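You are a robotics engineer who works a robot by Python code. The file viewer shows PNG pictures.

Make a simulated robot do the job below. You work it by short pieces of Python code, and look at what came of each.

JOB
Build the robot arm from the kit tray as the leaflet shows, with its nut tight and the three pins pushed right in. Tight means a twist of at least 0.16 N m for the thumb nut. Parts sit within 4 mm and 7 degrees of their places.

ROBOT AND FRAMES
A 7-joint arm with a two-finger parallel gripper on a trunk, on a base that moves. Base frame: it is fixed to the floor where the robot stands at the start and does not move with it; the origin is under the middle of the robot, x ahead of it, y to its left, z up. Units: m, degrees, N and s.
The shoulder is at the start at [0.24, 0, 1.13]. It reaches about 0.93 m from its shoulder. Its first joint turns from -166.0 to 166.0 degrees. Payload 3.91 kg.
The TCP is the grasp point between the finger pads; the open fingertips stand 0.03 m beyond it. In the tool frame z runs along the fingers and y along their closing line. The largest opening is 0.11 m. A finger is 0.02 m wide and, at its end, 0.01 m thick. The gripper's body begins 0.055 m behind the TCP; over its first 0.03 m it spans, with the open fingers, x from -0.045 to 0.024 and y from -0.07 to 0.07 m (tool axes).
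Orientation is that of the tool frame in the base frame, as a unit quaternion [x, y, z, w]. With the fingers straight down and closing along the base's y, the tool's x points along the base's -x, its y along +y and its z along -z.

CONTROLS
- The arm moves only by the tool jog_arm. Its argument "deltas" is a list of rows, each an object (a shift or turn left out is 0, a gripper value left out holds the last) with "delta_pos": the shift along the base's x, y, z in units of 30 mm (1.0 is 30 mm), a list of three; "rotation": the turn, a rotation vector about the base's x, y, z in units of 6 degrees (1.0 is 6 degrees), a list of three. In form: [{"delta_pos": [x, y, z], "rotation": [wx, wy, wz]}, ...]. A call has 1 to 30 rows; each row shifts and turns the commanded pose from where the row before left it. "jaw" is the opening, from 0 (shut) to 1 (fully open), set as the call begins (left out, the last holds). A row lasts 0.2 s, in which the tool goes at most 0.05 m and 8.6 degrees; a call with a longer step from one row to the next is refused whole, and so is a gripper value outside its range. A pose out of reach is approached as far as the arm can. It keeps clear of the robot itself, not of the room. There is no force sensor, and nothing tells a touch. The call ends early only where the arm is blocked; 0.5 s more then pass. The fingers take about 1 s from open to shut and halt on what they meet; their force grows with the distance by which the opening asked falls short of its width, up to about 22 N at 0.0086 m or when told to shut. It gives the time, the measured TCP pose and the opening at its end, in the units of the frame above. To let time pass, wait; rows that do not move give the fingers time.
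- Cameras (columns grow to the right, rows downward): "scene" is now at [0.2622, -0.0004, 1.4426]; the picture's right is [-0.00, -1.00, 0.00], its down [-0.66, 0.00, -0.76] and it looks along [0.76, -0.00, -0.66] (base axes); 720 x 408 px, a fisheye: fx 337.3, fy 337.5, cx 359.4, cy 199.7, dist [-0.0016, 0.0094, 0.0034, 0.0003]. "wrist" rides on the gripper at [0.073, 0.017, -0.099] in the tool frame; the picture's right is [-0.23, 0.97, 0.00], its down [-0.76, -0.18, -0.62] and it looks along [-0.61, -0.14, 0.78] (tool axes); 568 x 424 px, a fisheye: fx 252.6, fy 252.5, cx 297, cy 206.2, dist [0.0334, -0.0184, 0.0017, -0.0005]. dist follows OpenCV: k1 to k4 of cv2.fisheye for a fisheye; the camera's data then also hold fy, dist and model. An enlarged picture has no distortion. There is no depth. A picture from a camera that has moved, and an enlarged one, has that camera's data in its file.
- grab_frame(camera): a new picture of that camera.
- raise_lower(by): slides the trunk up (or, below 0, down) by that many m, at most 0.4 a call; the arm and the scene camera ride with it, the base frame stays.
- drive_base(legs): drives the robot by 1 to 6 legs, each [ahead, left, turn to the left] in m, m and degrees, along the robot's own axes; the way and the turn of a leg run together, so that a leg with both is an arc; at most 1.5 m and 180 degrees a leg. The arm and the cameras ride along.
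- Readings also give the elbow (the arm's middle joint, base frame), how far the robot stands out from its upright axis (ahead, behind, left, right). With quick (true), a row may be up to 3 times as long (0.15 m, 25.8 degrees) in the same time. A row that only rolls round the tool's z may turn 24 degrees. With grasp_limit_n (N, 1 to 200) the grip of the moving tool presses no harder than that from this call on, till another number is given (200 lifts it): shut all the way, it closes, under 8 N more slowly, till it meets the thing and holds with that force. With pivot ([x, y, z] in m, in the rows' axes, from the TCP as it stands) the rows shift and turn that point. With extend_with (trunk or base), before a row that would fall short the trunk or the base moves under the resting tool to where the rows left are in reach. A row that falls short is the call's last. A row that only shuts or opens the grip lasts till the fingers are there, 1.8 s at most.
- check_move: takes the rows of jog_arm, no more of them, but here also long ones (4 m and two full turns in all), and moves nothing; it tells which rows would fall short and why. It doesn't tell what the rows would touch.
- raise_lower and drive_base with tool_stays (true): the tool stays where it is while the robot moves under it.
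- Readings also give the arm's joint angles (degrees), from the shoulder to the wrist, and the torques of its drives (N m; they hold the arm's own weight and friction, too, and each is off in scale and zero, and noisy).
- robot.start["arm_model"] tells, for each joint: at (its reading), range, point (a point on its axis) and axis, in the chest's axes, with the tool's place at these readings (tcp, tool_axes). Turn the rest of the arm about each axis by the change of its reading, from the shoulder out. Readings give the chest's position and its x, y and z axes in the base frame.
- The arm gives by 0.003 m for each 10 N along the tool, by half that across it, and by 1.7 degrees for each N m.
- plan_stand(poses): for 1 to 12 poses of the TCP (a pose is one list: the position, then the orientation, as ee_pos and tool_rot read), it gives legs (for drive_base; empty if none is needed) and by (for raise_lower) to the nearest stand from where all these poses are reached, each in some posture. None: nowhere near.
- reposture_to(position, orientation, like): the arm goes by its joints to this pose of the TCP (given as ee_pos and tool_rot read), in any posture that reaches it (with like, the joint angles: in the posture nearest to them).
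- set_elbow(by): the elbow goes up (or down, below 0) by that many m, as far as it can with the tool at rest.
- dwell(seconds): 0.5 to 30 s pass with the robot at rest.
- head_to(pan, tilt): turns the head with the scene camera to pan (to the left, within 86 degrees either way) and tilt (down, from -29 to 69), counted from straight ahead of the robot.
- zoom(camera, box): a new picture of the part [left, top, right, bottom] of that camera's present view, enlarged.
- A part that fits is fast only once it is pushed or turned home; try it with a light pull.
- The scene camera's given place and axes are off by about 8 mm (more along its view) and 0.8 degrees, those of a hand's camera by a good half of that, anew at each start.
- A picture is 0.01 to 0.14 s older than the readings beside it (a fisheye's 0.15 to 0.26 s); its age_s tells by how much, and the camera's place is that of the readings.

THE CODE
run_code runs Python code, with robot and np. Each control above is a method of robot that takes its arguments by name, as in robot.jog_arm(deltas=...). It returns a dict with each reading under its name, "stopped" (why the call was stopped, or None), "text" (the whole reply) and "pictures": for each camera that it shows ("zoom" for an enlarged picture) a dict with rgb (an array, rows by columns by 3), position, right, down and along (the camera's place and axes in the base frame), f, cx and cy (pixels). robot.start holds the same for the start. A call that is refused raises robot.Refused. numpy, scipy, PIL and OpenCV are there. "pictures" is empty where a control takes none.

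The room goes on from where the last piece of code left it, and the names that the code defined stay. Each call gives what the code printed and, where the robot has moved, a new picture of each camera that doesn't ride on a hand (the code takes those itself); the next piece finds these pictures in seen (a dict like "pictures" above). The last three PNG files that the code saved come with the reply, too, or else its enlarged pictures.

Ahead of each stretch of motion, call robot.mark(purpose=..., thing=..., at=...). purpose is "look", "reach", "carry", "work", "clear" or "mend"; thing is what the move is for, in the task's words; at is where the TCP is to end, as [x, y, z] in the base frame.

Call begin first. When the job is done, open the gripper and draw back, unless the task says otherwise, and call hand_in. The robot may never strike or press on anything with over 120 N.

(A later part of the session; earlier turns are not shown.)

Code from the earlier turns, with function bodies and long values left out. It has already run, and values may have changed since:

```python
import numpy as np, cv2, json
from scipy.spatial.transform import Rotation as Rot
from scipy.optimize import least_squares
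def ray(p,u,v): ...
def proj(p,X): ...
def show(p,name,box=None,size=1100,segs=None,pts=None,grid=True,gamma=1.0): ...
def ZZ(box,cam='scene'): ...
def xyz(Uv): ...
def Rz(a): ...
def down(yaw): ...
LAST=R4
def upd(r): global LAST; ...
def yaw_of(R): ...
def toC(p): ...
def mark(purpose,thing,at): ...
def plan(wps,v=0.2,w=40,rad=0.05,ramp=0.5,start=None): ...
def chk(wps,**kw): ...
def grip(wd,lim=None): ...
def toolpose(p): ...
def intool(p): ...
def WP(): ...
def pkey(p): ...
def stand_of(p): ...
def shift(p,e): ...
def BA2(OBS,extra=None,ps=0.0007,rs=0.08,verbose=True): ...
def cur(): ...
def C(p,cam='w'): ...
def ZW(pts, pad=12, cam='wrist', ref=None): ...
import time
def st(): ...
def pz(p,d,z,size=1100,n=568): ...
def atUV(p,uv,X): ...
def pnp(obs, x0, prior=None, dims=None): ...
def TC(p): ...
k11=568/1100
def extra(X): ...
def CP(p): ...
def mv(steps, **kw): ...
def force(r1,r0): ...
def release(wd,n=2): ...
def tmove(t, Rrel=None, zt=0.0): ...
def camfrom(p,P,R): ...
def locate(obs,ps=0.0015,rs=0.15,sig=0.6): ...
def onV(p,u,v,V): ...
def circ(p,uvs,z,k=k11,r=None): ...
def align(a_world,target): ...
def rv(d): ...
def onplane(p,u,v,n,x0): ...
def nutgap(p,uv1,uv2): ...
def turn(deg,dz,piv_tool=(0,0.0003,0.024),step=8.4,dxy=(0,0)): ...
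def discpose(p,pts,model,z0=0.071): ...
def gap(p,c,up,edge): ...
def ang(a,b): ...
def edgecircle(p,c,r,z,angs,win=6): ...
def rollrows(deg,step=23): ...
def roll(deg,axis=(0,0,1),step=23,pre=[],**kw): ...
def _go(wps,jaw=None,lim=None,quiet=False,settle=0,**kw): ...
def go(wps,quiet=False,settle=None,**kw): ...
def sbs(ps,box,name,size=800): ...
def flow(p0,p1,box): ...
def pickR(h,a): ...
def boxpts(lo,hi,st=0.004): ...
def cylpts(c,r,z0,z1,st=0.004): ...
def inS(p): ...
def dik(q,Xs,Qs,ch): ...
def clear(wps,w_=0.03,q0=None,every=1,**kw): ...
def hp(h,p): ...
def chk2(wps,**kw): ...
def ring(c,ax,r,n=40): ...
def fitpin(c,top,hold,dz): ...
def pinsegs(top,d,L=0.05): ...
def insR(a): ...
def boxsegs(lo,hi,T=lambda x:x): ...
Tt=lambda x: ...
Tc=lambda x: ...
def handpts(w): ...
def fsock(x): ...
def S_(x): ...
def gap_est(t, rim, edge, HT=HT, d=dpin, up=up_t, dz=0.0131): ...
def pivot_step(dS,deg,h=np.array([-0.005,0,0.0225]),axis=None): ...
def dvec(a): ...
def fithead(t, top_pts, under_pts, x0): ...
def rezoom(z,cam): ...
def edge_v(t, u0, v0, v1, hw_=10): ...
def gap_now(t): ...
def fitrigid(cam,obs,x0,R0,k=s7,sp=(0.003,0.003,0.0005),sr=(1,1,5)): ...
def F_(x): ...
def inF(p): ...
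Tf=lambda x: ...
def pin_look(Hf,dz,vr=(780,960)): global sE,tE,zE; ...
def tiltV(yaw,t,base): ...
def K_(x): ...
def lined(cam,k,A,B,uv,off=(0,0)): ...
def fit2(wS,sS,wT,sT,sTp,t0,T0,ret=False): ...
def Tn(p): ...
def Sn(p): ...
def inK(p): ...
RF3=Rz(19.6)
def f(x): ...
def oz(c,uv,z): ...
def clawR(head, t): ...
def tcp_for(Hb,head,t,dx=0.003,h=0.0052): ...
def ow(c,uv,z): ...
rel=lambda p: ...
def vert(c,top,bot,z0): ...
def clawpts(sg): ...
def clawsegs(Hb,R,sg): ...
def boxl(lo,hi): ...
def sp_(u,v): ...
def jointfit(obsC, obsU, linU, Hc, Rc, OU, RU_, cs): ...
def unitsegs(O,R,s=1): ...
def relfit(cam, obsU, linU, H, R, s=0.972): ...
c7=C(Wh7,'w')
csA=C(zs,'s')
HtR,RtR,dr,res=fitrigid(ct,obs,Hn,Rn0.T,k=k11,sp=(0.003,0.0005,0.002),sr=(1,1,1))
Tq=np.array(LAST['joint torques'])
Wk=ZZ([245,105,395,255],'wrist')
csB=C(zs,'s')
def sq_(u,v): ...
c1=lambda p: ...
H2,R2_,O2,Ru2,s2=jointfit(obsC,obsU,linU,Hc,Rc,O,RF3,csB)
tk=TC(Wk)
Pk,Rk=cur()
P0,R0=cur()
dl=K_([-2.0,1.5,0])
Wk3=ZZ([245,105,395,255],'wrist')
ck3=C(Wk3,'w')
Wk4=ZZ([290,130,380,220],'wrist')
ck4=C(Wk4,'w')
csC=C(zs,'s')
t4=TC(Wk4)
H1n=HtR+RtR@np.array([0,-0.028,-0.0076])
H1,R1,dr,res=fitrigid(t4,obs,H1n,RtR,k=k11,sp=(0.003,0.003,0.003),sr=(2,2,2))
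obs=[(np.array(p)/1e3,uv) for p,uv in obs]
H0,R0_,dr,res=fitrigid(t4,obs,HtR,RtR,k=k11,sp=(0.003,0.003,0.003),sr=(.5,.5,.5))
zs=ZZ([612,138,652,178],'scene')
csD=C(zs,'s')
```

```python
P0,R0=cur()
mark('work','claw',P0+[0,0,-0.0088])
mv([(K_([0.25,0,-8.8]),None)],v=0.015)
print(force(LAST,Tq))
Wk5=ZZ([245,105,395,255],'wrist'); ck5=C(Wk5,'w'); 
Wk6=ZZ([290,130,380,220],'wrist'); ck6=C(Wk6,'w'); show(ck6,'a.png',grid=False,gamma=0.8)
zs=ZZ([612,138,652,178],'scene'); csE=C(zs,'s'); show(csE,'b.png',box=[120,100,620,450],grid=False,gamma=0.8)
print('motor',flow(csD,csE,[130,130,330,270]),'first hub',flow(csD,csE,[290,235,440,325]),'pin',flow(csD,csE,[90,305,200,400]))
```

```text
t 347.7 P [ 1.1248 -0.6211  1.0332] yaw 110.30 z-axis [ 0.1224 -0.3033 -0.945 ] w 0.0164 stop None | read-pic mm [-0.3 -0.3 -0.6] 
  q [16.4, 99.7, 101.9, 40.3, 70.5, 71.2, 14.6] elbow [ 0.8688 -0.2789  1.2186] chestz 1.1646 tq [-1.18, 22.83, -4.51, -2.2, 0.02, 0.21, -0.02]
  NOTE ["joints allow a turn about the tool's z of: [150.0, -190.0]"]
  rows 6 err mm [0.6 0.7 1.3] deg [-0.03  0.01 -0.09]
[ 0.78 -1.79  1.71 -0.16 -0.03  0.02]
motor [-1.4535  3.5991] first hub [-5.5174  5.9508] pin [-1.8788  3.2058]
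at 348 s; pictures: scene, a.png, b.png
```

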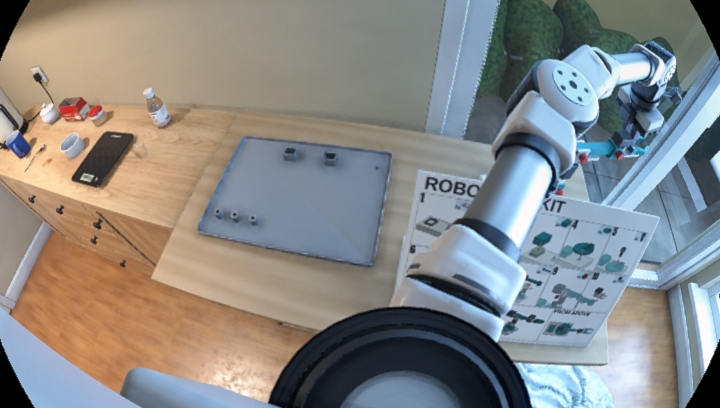

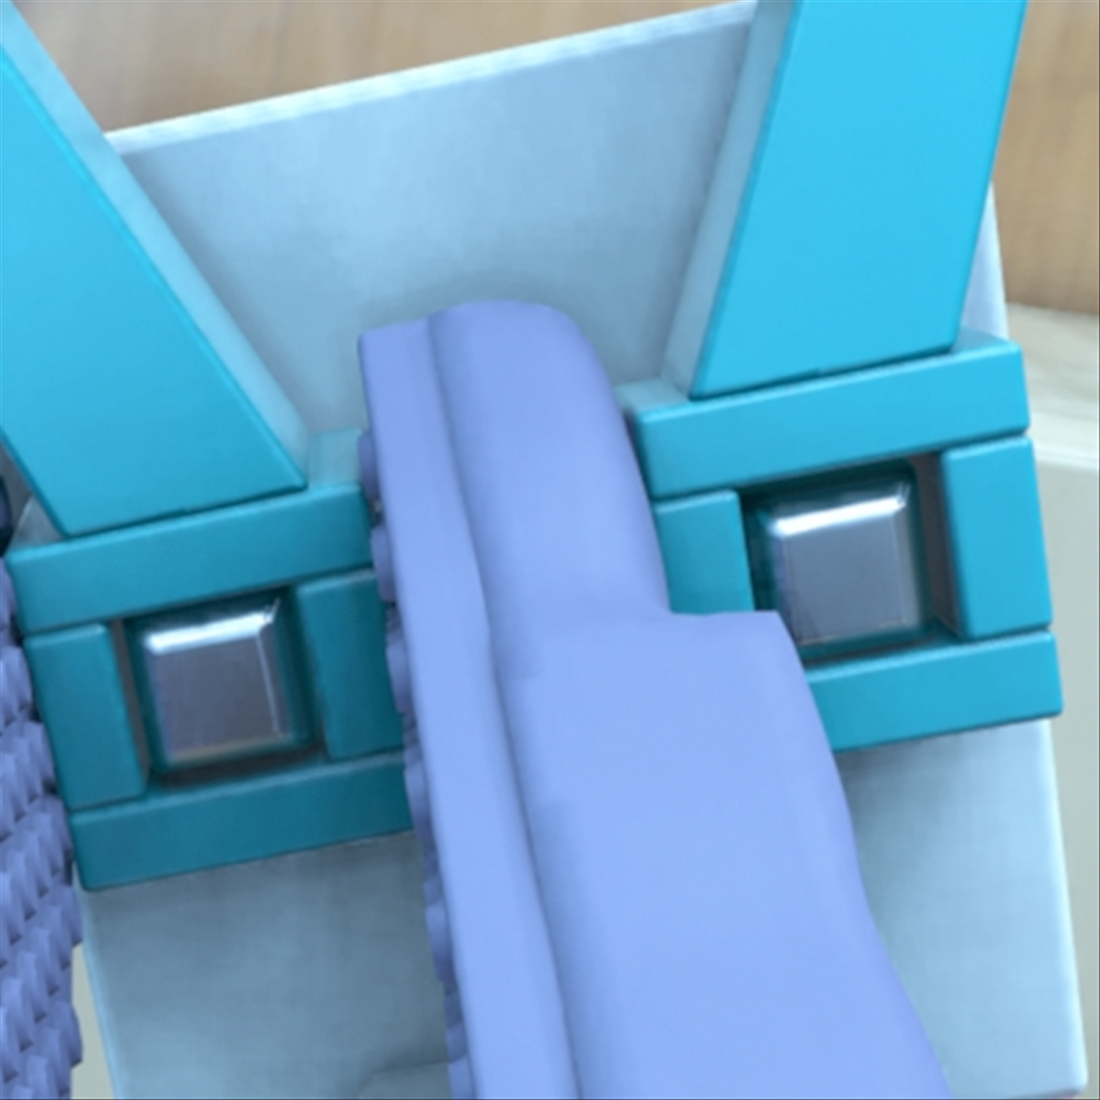

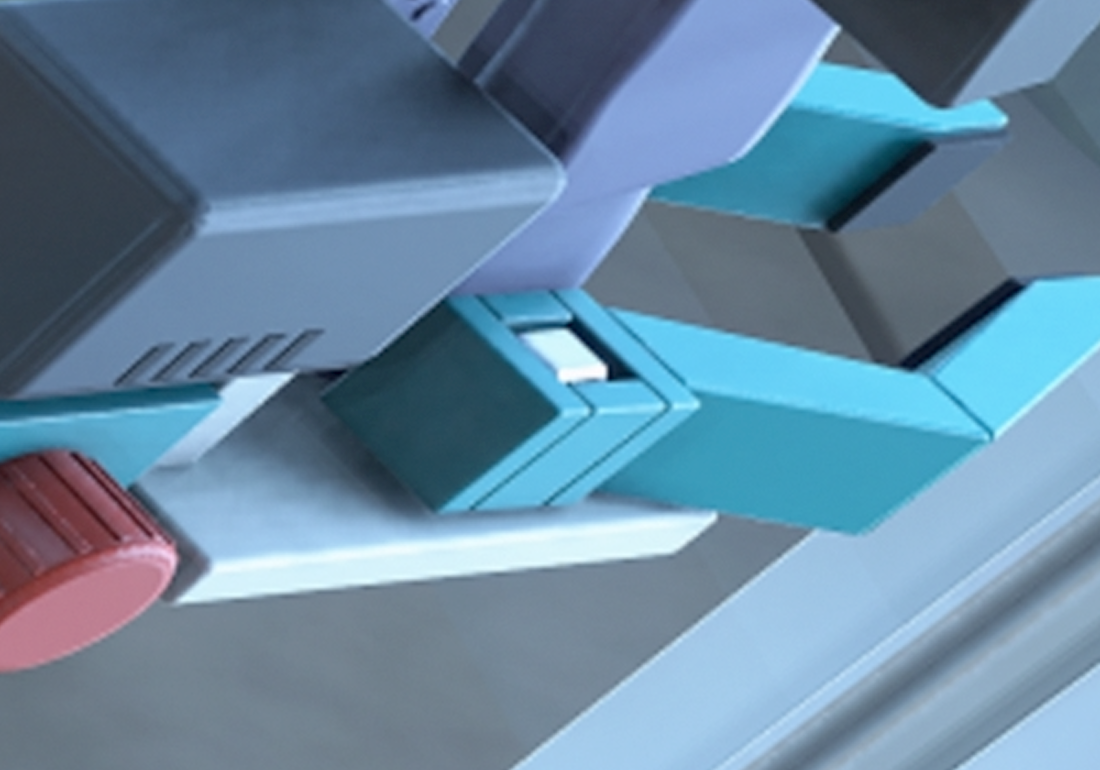

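```python
Wk7=ZZ([274,146,344,216],'wrist'); ck7=C(Wk7,'w'); show(ck7,'a.png',grid=False,gamma=0.8)
print('peg vs first seated',flow(c7,ck7,[235,275,330,370]),'hub rear',flow(c7,ck7,[170,385,400,460]))
t6=TC(Wk6)
obs=[((8.1,8.1,13),(635,415)),((8.1,-8.1,13),(1022,341)),((-8.1,-8.1,13),(1063,713)),((4.25,4.25,13),(737,489)),((4.25,-4.25,13),(941,448)),((-4.25,-4.25,13),(963,641)),((8.1,8.1,0),(616,385))]
obs=[(np.array(p)/1e3,uv) for p,uv in obs]
H1n=HtR+RtR@np.array([0,-0.028,0.001])
H1,R1,dr,res=fitrigid(t6,obs,H1n,RtR,k=k11,sp=(0.003,0.003,0.003),sr=(2,2,2)); print((RtR.T@(H1-HtR)*1e3).round(2),dr,res)
print([((H1+R1@np.array(p)/1e3)*1e3).round(1) for p in ((8.1,8.1,13),(-8.1,8.1,13),(8.1,8.1,0))])
for uv in ((575,325),(600,360),(622,420),(640,480),(655,550),(668,608)):
    o,d=ray(t6,uv[0]*k11,uv[1]*k11)
    print(uv,[((o+d*(x-o[0])/d[0])*1e3).round(1)[1:] for x in (0.0093,0.005,0.002,0)])
Wz=ZZ([322,140,362,180],'wrist'); show(C(Wz,'w'),'b.png',grid=False,gamma=0.8)
```

```text
peg vs first seated [2.0225 3.2882] hub rear [0.874  2.8208]
[  0.1  -28.23   2.23] [-0.6838 -3.5302 -0.147 ] [ 0.2  0.3 -1.   0.7  1.5 -0.6  1.2 -2.4 -1.9  1.3  0.5  1.5 -0.5 -0.9]
[array([ 6.9, 20.1, 22.1]), array([-8.1, 20. , 15.9]), array([ 2. , 20.3, 34.1])]
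(575, 325) [array([18.4, 26.7]), array([18.9, 35. ]), array([19.2, 40.7]), array([19.5, 44.5])]
(600, 360) [array([19. , 23.1]), array([19.5, 31.1]), array([19.9, 36.7]), array([20.2, 40.4])]
(622, 420) [array([19.2, 17.7]), array([19.7, 25.3]), array([20.1, 30.6]), array([20.4, 34.1])]
(640, 480) [array([19.2, 12.7]), array([19.8, 19.9]), array([20.2, 25. ]), array([20.4, 28.3])]
(655, 550) [array([19. ,  7.3]), array([19.6, 14.2]), array([19.9, 18.9]), array([20.2, 22.1])]
(668, 608) [array([18.9,  3.1]), array([19.4,  9.7]), array([19.8, 14.3]), array([20.1, 17.3])]
at 348 s; pictures: a.png, b.png
```

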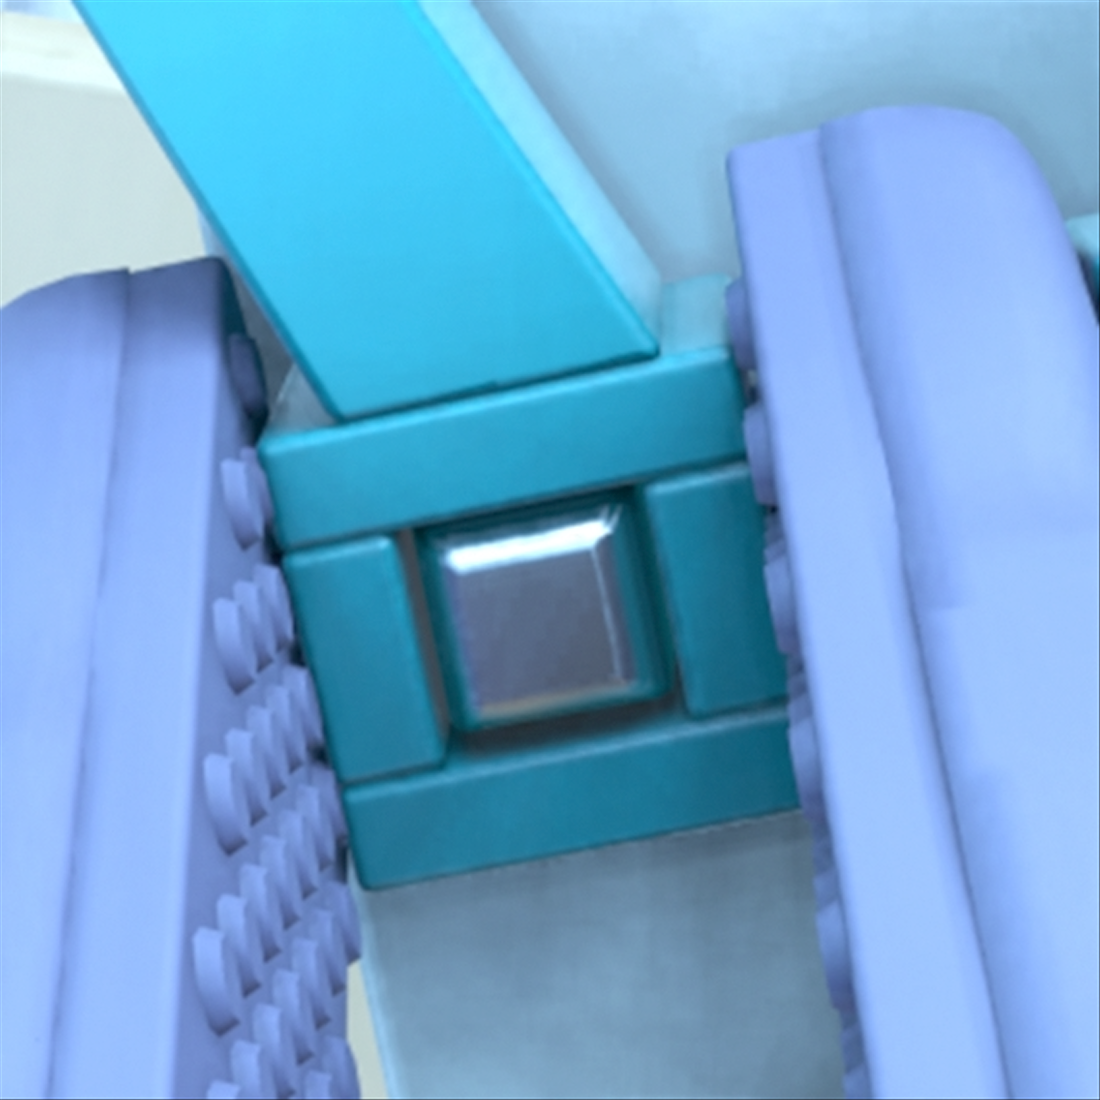

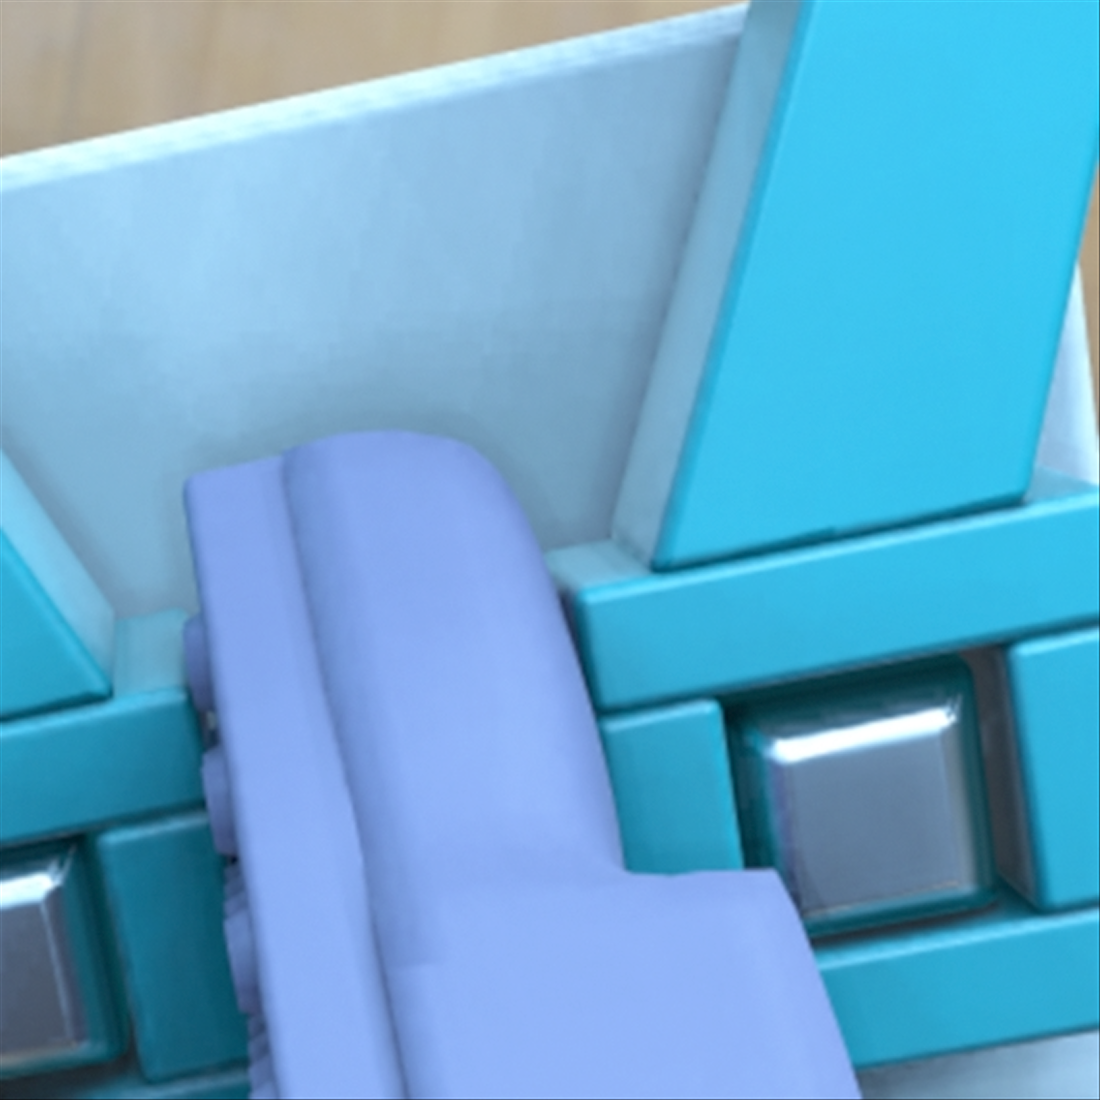

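```python
P0,R0=cur()
mark('clear','claw',P0+K_([1.3,0,70]))
d=xyz(K_([1.3,0,0.8]))/0.03
r=upd(robot.jog_arm(deltas=[{"delta_pos":list(d*0.5)},{"delta_pos":list(d*0.5)},{},{},{}],jaw=0.0197/0.11)); time.sleep(0.3); print(LAST['width'],force(LAST,Tq))
Wk8=ZZ([275,125,375,225],'wrist'); ck8=C(Wk8,'w'); show(ck8,'a.png',grid=False,gamma=0.8)
zs=ZZ([612,138,652,178],'scene'); csF=C(zs,'s'); show(csF,'b.png',box=[120,100,620,450],grid=False,gamma=0.8)
print('motor',flow(csE,csF,[130,130,330,270]),'first hub',flow(csE,csF,[290,235,440,325]),'pin',flow(csE,csF,[90,305,200,400]))
```

```text
0.0194 [-1.36  1.17  0.17 -0.22 -0.19  0.08]
motor [3.5034 0.9525] first hub [3.9367 1.9128] pin [3.3277 1.5193]
at 349 s; pictures: scene, a.png, b.png
```

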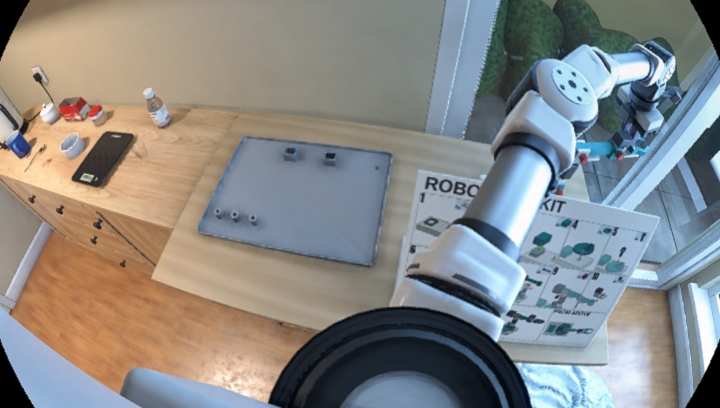

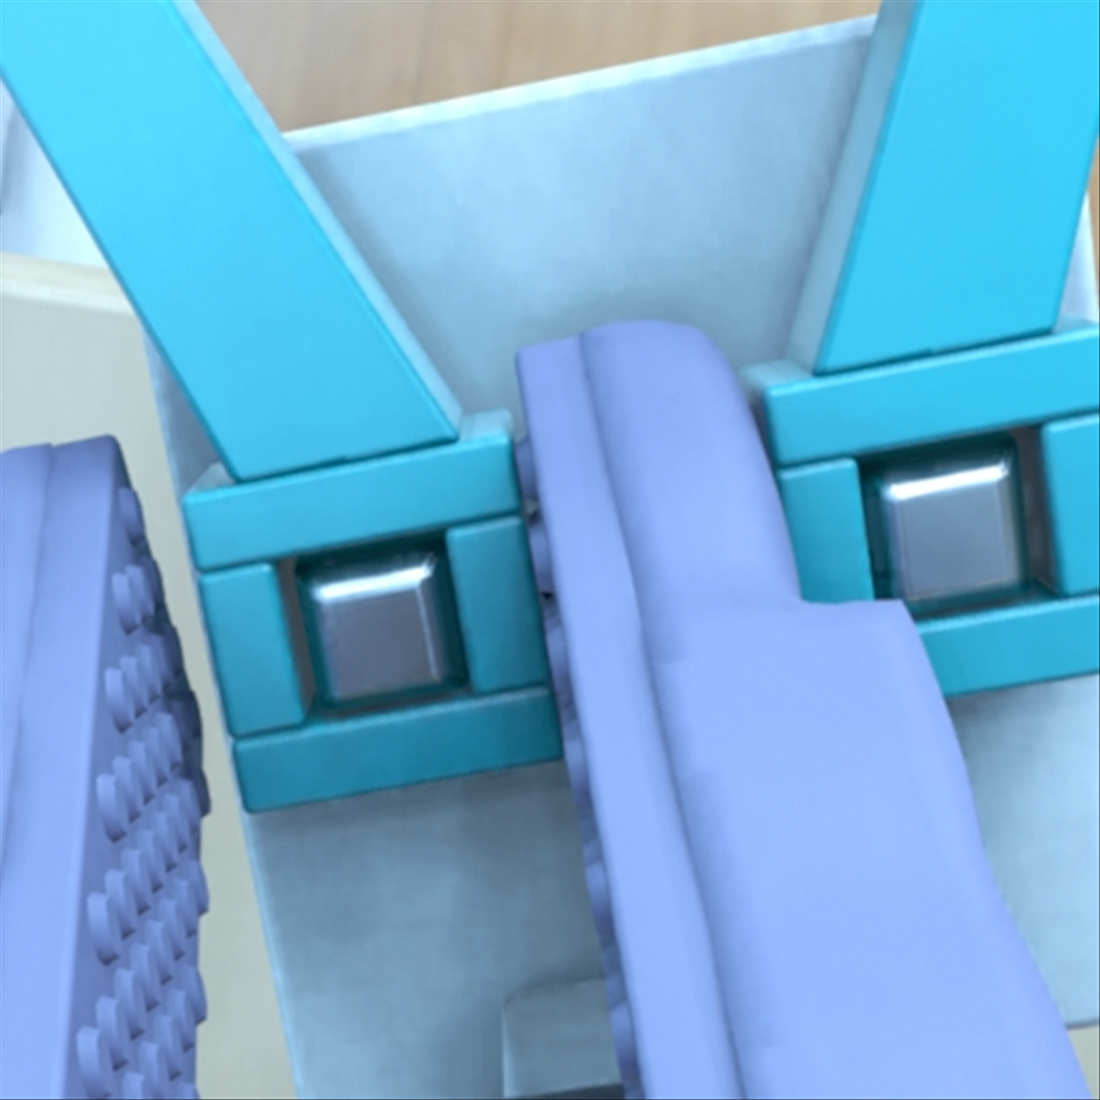

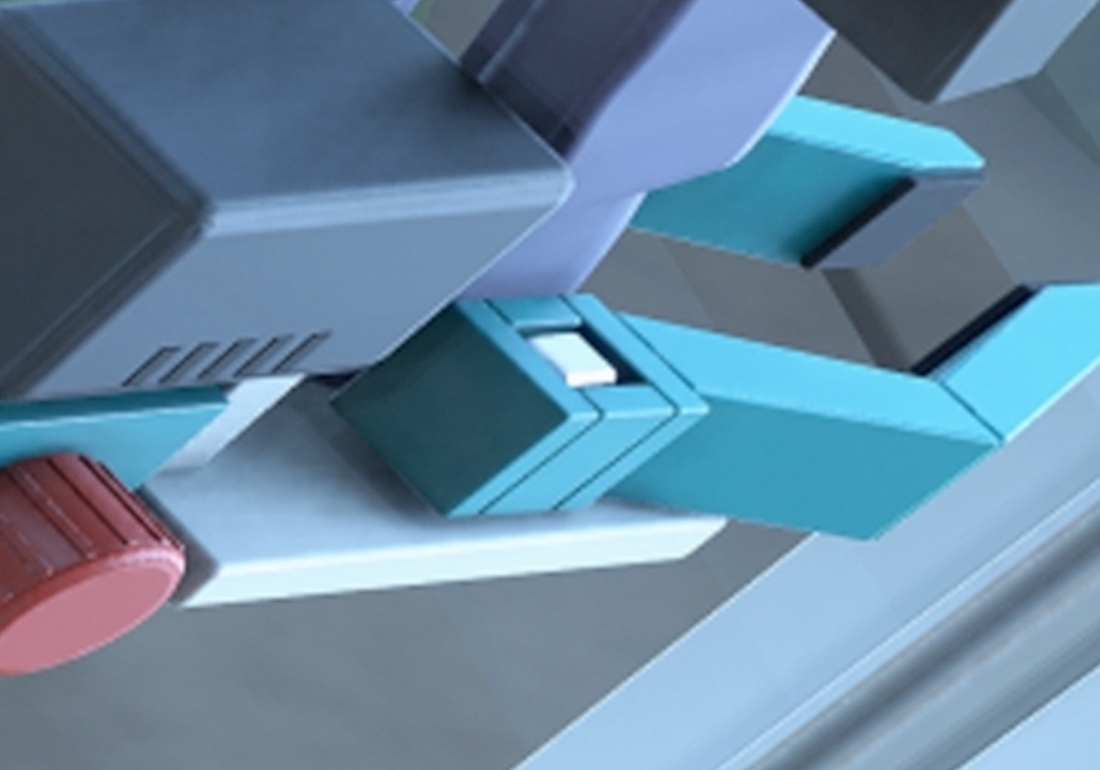

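```python
mv([([0,0,0.006],None)],v=0.015,settle=2,quiet=True); time.sleep(0.2)
Wk9=ZZ([275,125,375,225],'wrist'); ck9=C(Wk9,'w'); show(ck9,'a.png',grid=False,gamma=0.8)
zs=ZZ([612,138,652,178],'scene'); csG=C(zs,'s'); show(csG,'b.png',box=[120,100,620,450],grid=False,gamma=0.8)
print('motor',flow(csF,csG,[130,130,330,270]),'first hub',flow(csF,csG,[290,245,440,335]),'second tip',flow(csF,csG,[480,165,575,230]))
```

```text
motor [-0.5859 -1.9438] first hub [ 2.1265 -3.3541] second tip [ 4.142  -6.7232]
at 350 s; pictures: scene, a.png, b.png
```

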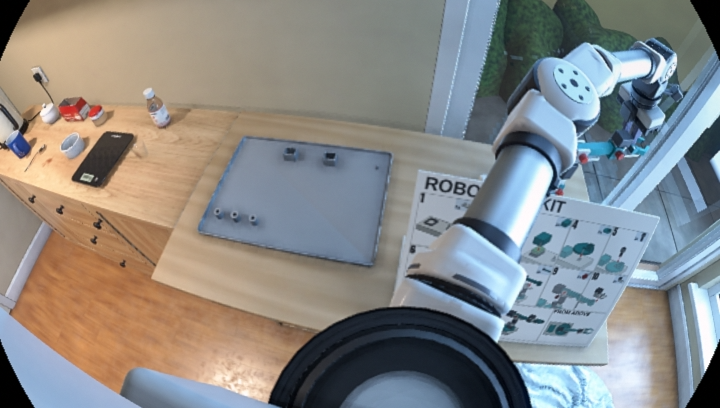

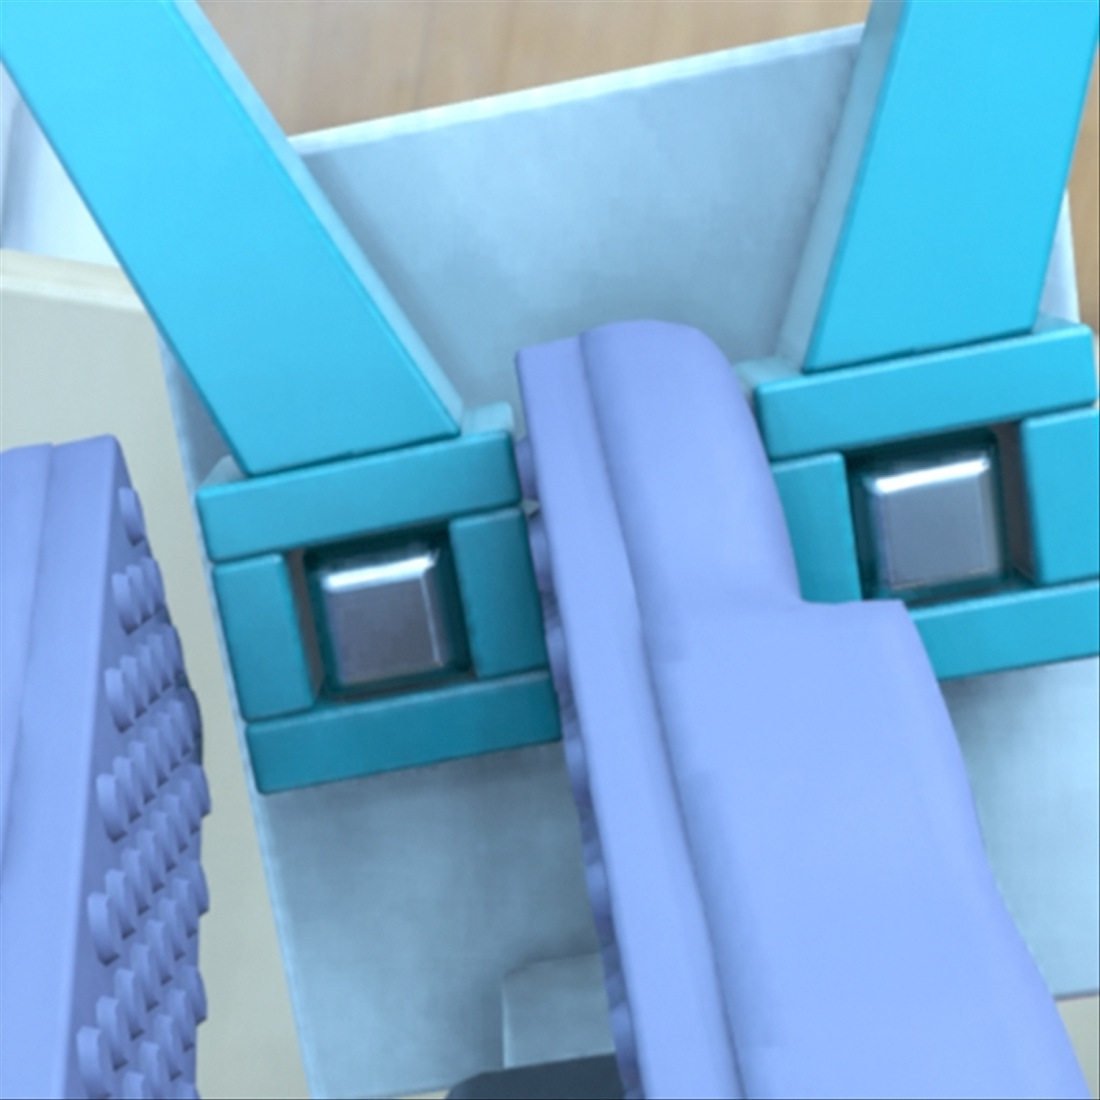

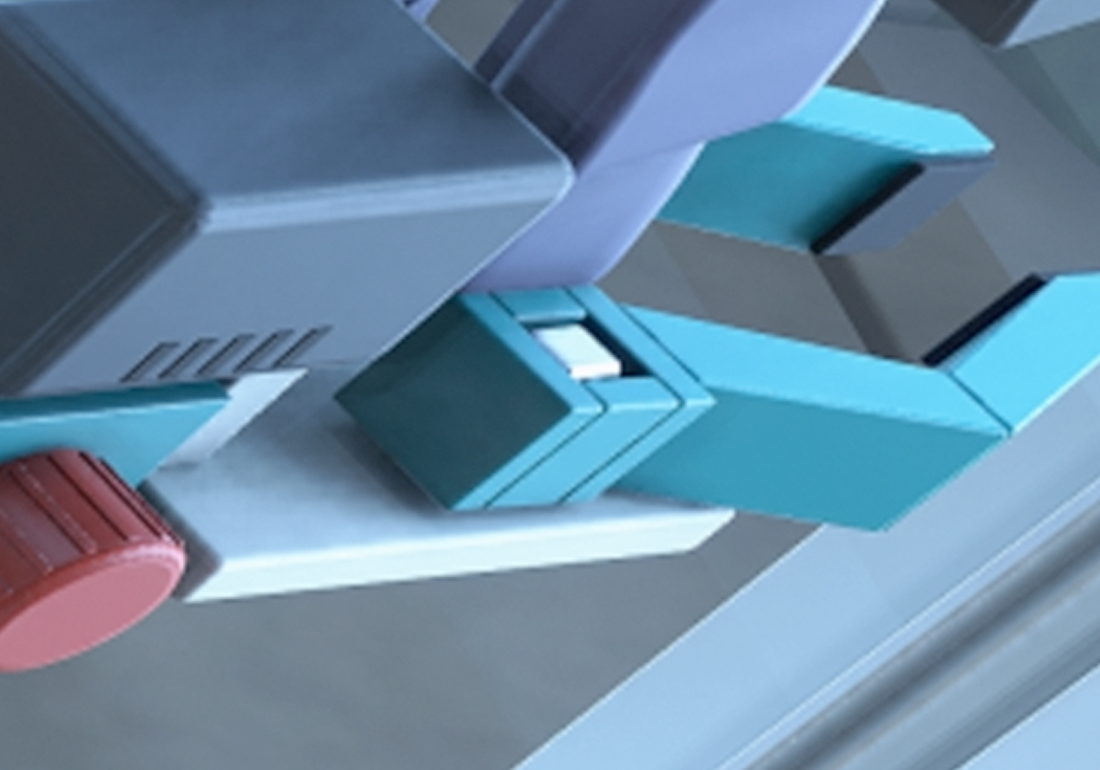

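```python
P0,R0=cur()
go([(P0+[0,0,0.010],None),(P0+K_([0,0,35]),None),(P0+K_([-8,12,80]),None)],v=[0.02,0.08,0.12],rad=[0.002,0.015])
W=WP(); show(C(W,'w'),'a.png',grid=False)
zs=ZZ([595,115,665,185],'scene'); csH=C(zs,'s'); show(csH,'b.png',grid=False)
Wt=ZZ([240,70,400,230],'wrist'); cwt=C(Wt,'w'); show(cwt,'c.png',grid=False)
```

```text
t 352.9 P [ 1.1134 -0.6132  1.1189] yaw 110.61 z-axis [ 0.1216 -0.3039 -0.9449] w 0.0194 stop None | read-pic mm [-0.9  1.9 -1.7] 
  q [15.5, 106.4, 99.2, 40.9, 68.5, 77.8, 13.4] elbow [ 0.8639 -0.2716  1.2606] chestz 1.1645 tq [-0.39, 22.72, -5.23, -2.74, -0.08, -0.45, 0.0]
  NOTE ["joints allow a turn about the tool's z of: [160.0, -190.0]"]
  rows 9 err mm [-0.6 -2.4 -0. ] deg [-0.04  0.1  -0.03]
at 353 s; pictures: scene, a.png, b.png, c.png
```

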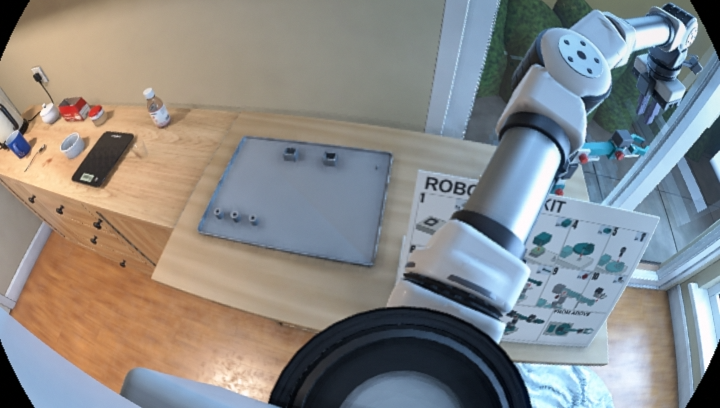

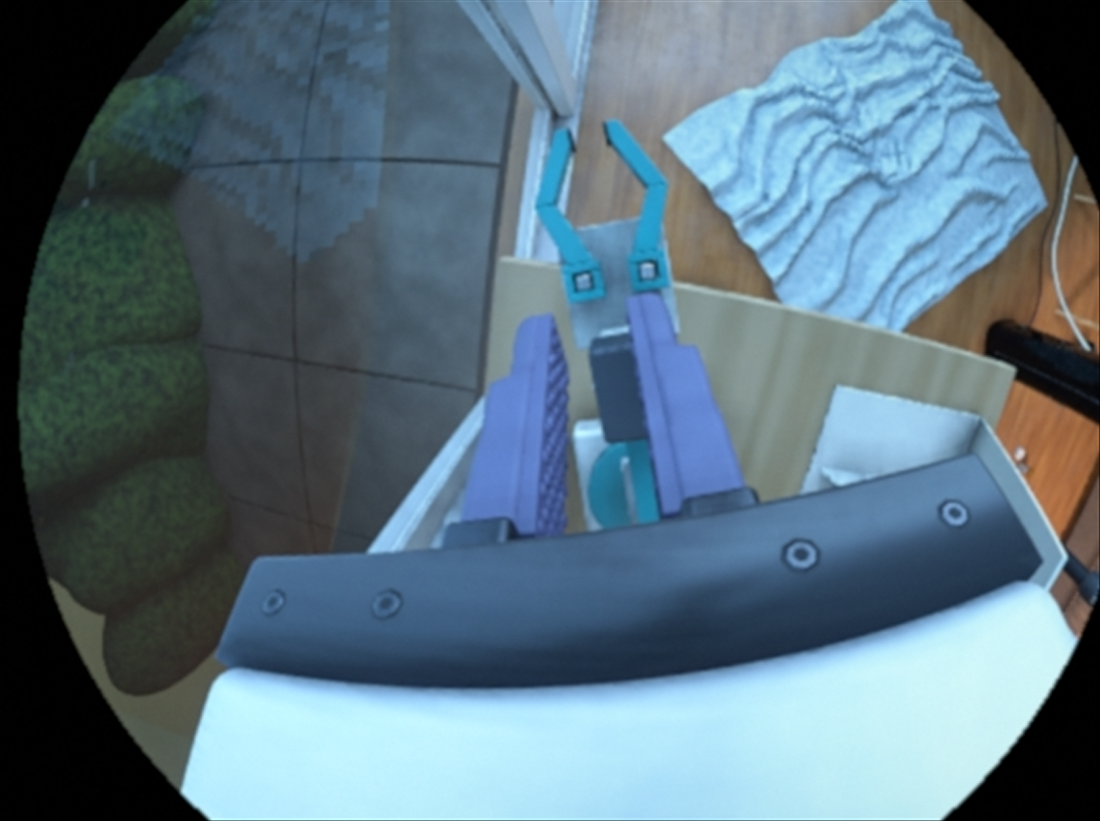

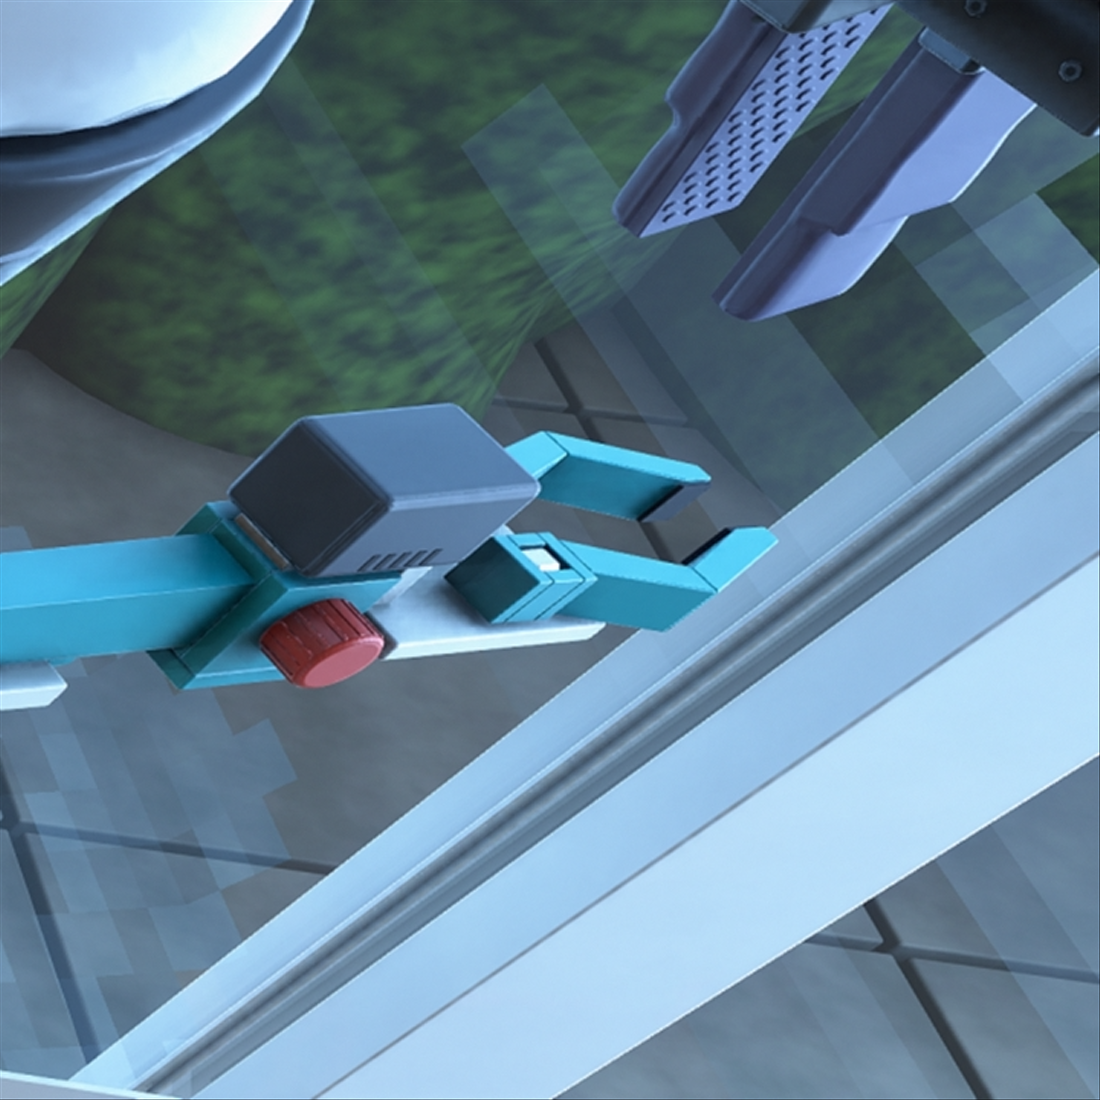

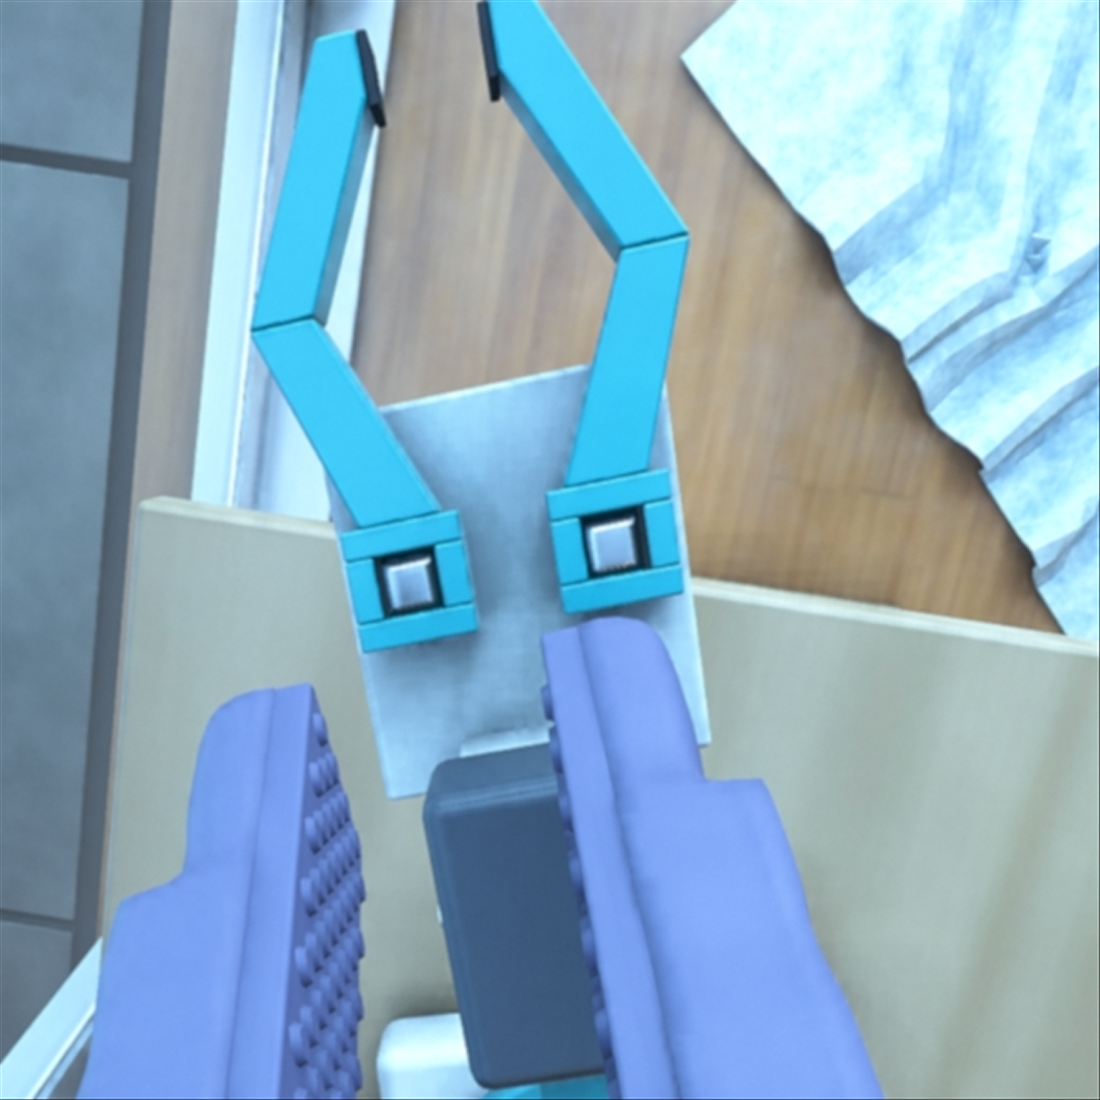

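```python
print(csH['rgb'].shape)
ks=720/1100
# model in mm, unit frame (U3,V3,z), origin on the plate midway between the pegs
PA=dict(A=(25,-23.3,0),B=(-25,-23.3,0),C=(-25,32.4,0),D=(25,32.4,0))
oU=[(cwt,k11,PA['D'],(388,799)),(cwt,k11,PA['C'],(711,743)),(csH,ks,PA['B'],(606,625)),(csH,ks,PA['C'],(398,644)),(csH,ks,(-25,32.4,-3.5),(383,660)),(csH,ks,(-25,-23.3,-3.5),(592,638))]
lU=[(cwt,k11,PA['A'],PA['B'],(383,410)),(cwt,k11,PA['A'],PA['B'],(587,367)),(cwt,k11,PA['B'],PA['C'],(668,400)),(cwt,k11,PA['A'],PA['D'],(331,500))]
o1=[(cwt,k11,p,uv) for p,uv in [((-8.1,8.1,13),(565,614)),((-8.1,-8.1,13),(684,592)),((8.1,-8.1,13),(667,468)),((8.1,8.1,13),(547,492)),((36,-15.4,13),(690,235)),((36,-7,13),(622,249))]]
o1+=[(csH,ks,p,uv) for p,uv in [((-8.1,8.1,0),(444,577)),((-8.1,-8.1,0),(492,624)),((-8.1,-8.1,13),(540,583)),((-8.1,8.1,13),(493,535)),((8.1,-8.1,13),(597,580)),((36,-15.4,13),(718,593)),((36,-15.4,0.5),(665,632)),((68.2,0,13),(779,540)),((68.2,4.8,13),(767,527))]]
o2=[(cwt,k11,p,uv) for p,uv in [((-8.1,8.1,13),(363,653)),((-8.1,-8.1,13),(479,630)),((8.1,-8.1,13),(458,509)),((8.1,8.1,13),(340,535)),((36,15.4,13),(251,331)),((36,7,13),(315,318)),((68.2,0,13),(316,39)),((68.2,-4.8,13),(355,30))]]
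o2+=[(csH,ks,p,uv) for p,uv in [((36,15.4,13),(546,431)),((36,7,13),(567,453)),((68.2,0,13),(699,465)),((68.2,-4.8,13),(710,478))]]
def un(x):
    Ou=O2+x[:3]/1e3; Ru_=Rot.from_rotvec(np.radians(x[3:6])).as_matrix()@RF3; out=[Ou,Ru_]
    for i,u in ((6,-14),(12,14)):
        out+=[Ou+Ru_@(np.array([u,0,0])+x[i:i+3])/1e3,Ru_@Rot.from_rotvec(np.radians(x[i+3:i+6])).as_matrix()@Rz(-90)]
    return out
def f(x):
    Ou,Ru_,Ha,Ra,Hb_,Rb=un(x); r=[]
    for ob,(H_,R_) in ((oU,(Ou,Ru_)),(o1,(Ha,Ra)),(o2,(Hb_,Rb))):
        for cam,k,p,uv in ob: r+=list((proj(cam,[H_+R_@np.array(p)/1e3])[0]/k+(x[18:20] if cam is csH else 0)-uv)/1.5)
    for cam,k,a,b,uv in lU: r.append(lined(cam,k,Ou+Ru_@np.array(a)/1e3,Ou+Ru_@np.array(b)/1e3,uv)/1.5)
    return np.r_[r,x[:3]/10,x[3:6]/2,x[6:18]/5,x[18:]/40]
so=least_squares(f,np.zeros(20)); x=so.x
print('unit',x[:6].round(1)); print('front claw mm',x[6:9].round(1),'deg',x[9:12].round(1)); print('back claw mm',x[12:15].round(1),'deg',x[15:18].round(1)); print('rms px',np.sqrt(np.mean(so.fun[:-20]**2))*1.5)
P0,R0=cur(); HELD=None
wps=[(np.array([1.05,-0.42,1.16]),clawR(-62,12)),(np.array([0.97,0.02,1.10]),clawR(-40,5))]
kw=dict(v=0.24,rad=0.15)
print(chk2(wps,**kw)); clear(wps,0.08,every=2,**kw)
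```

```text
(720, 720, 3)
unit [-0.2 -1.3 -3.   0.8 -1.2 -0.4]
front claw mm [0.  0.3 2.5] deg [3.2 0.7 1. ]
back claw mm [0.6 0.4 1.5] deg [ 2.8 -0.3 -0.2]
rms px 1.4717190949814938
(17, 'every row is in reach')
0 [ 1.113 -0.613  1.119] [ 16. 106.  99.  40.  68.  78.  14.] E [ 0.86 -0.28  1.26] er0.000 [('fing-unit', 52), ('fing-beam', 79), ('fing-pin', 82)]
2 [ 1.103 -0.581  1.126] [  9. 109.  98.  52.  68.  77.   8.] E [ 0.87 -0.23  1.28] er0.000 [('fing-unit', 57), ('fing-beam', 82), ('fing-pin', 84)]
4 [ 1.076 -0.499  1.143] [ -6. 114.  96.  71.  65.  78.   1.] E [ 0.87 -0.14  1.31] er0.000 [('fing-unit', 93)]
6 [ 1.052 -0.411  1.15 ] [-21. 118.  92.  86.  62.  78.  -2.] E [ 0.85 -0.06  1.33] er0.000 [('fing-beam', 99)]
8 [ 1.033 -0.322  1.146] [-36. 120.  89.  97.  61.  77.  -4.] E [0.81 0.01 1.34] er0.000 []
10 [ 1.016 -0.233  1.135] [-50. 120.  86. 105.  60.  77.  -2.] E [0.77 0.07 1.35] er0.000 []
12 [ 1.    -0.144  1.122] [-62. 119.  85. 109.  61.  77.   1.] E [0.71 0.12 1.34] er0.000 [('fing-leaflet', 99)]
14 [ 0.984 -0.055  1.11 ] [-74. 117.  85. 111.  62.  79.   7.] E [0.66 0.15 1.33] er0.000 [('fing-leaflet', 95)]
16 [0.972 0.012 1.101] [-80. 116.  86. 109.  64.  80.  12.] E [0.63 0.17 1.32] er0.000 []
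17 [0.97 0.02 1.1 ] [-81. 115.  87. 109.  64.  80.  12.] E [0.62 0.17 1.32] er0.000 []
at 353 s; pictures: scene
```

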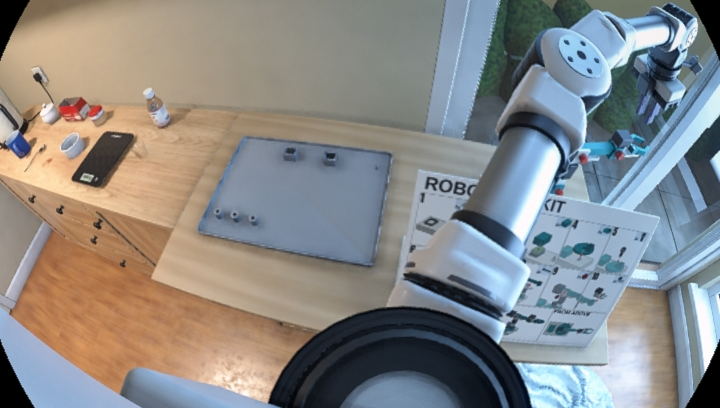

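```python
wps=[(np.array([1.06,-0.44,1.155]),clawR(-72,22)),(np.array([1.01,-0.19,1.16]),clawR(-76,28))]
kw=dict(v=0.24,rad=0.12)
n,tx=chk2(wps,**kw); print(n,tx); clear(wps,0.11,every=3,**kw)
assert 'every row' in tx
mark('clear','robot arm',wps[-1][0])
go(wps,jaw=0.11,**kw)
W=WP(); Wf=C(W,'w'); show(Wf,'a.png',grid=False)
z3=ZZ([540,115,660,185],'scene'); sFin=C(z3,'s'); show(sFin,'b.png',grid=False)
Wt=ZZ([215,0,415,200],'wrist'); show(C(Wt,'w'),'c.png',grid=False)
```

```text
12 every row is in reach
0 [ 1.113 -0.613  1.119] [ 16. 106.  99.  40.  68.  78.  14.] E [ 0.86 -0.28  1.26] er0.000 [('fing-unit', 59), ('fing-pin', 82), ('fing-beam', 84)]
3 [ 1.09  -0.538  1.134] [ -2. 111.  95.  66.  66.  74.   7.] E [ 0.88 -0.17  1.29] er0.000 [('fing-unit', 76), ('fing-beam', 98), ('fing-pin', 99)]
6 [ 1.054 -0.405  1.153] [-28. 114.  87.  91.  63.  70.   9.] E [ 0.84 -0.02  1.31] er0.000 []
9 [ 1.026 -0.268  1.158] [-51. 110.  78. 104.  59.  71.  20.] E [0.78 0.1  1.29] er0.000 []
12 [ 1.01 -0.19  1.16] [-62. 106.  75. 107.  57.  75.  28.] E [0.73 0.15 1.27] er0.000 []
t 356.0 P [ 1.0121 -0.1854  1.1609] yaw 103.92 z-axis [ 0.1109 -0.4559 -0.8831] w 0.1097 stop None | read-pic mm [-0.2  1.3 -1.1] 
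  q [-61.1, 99.6, 70.8, 106.7, 62.4, 80.0, 26.1] elbow [0.7395 0.1475 1.2382] chestz 1.1648 tq [-0.04, 15.44, -7.82, -2.64, -0.28, -0.48, -0.05]
  NOTE ["joints allow a turn about the tool's z of: [150.0, -210.0]"]
  rows 12 err mm [2.1 4.6 0.9] deg [-0.02  0.13 -0.08]
at 356 s; pictures: scene, a.png, b.png, c.png
```

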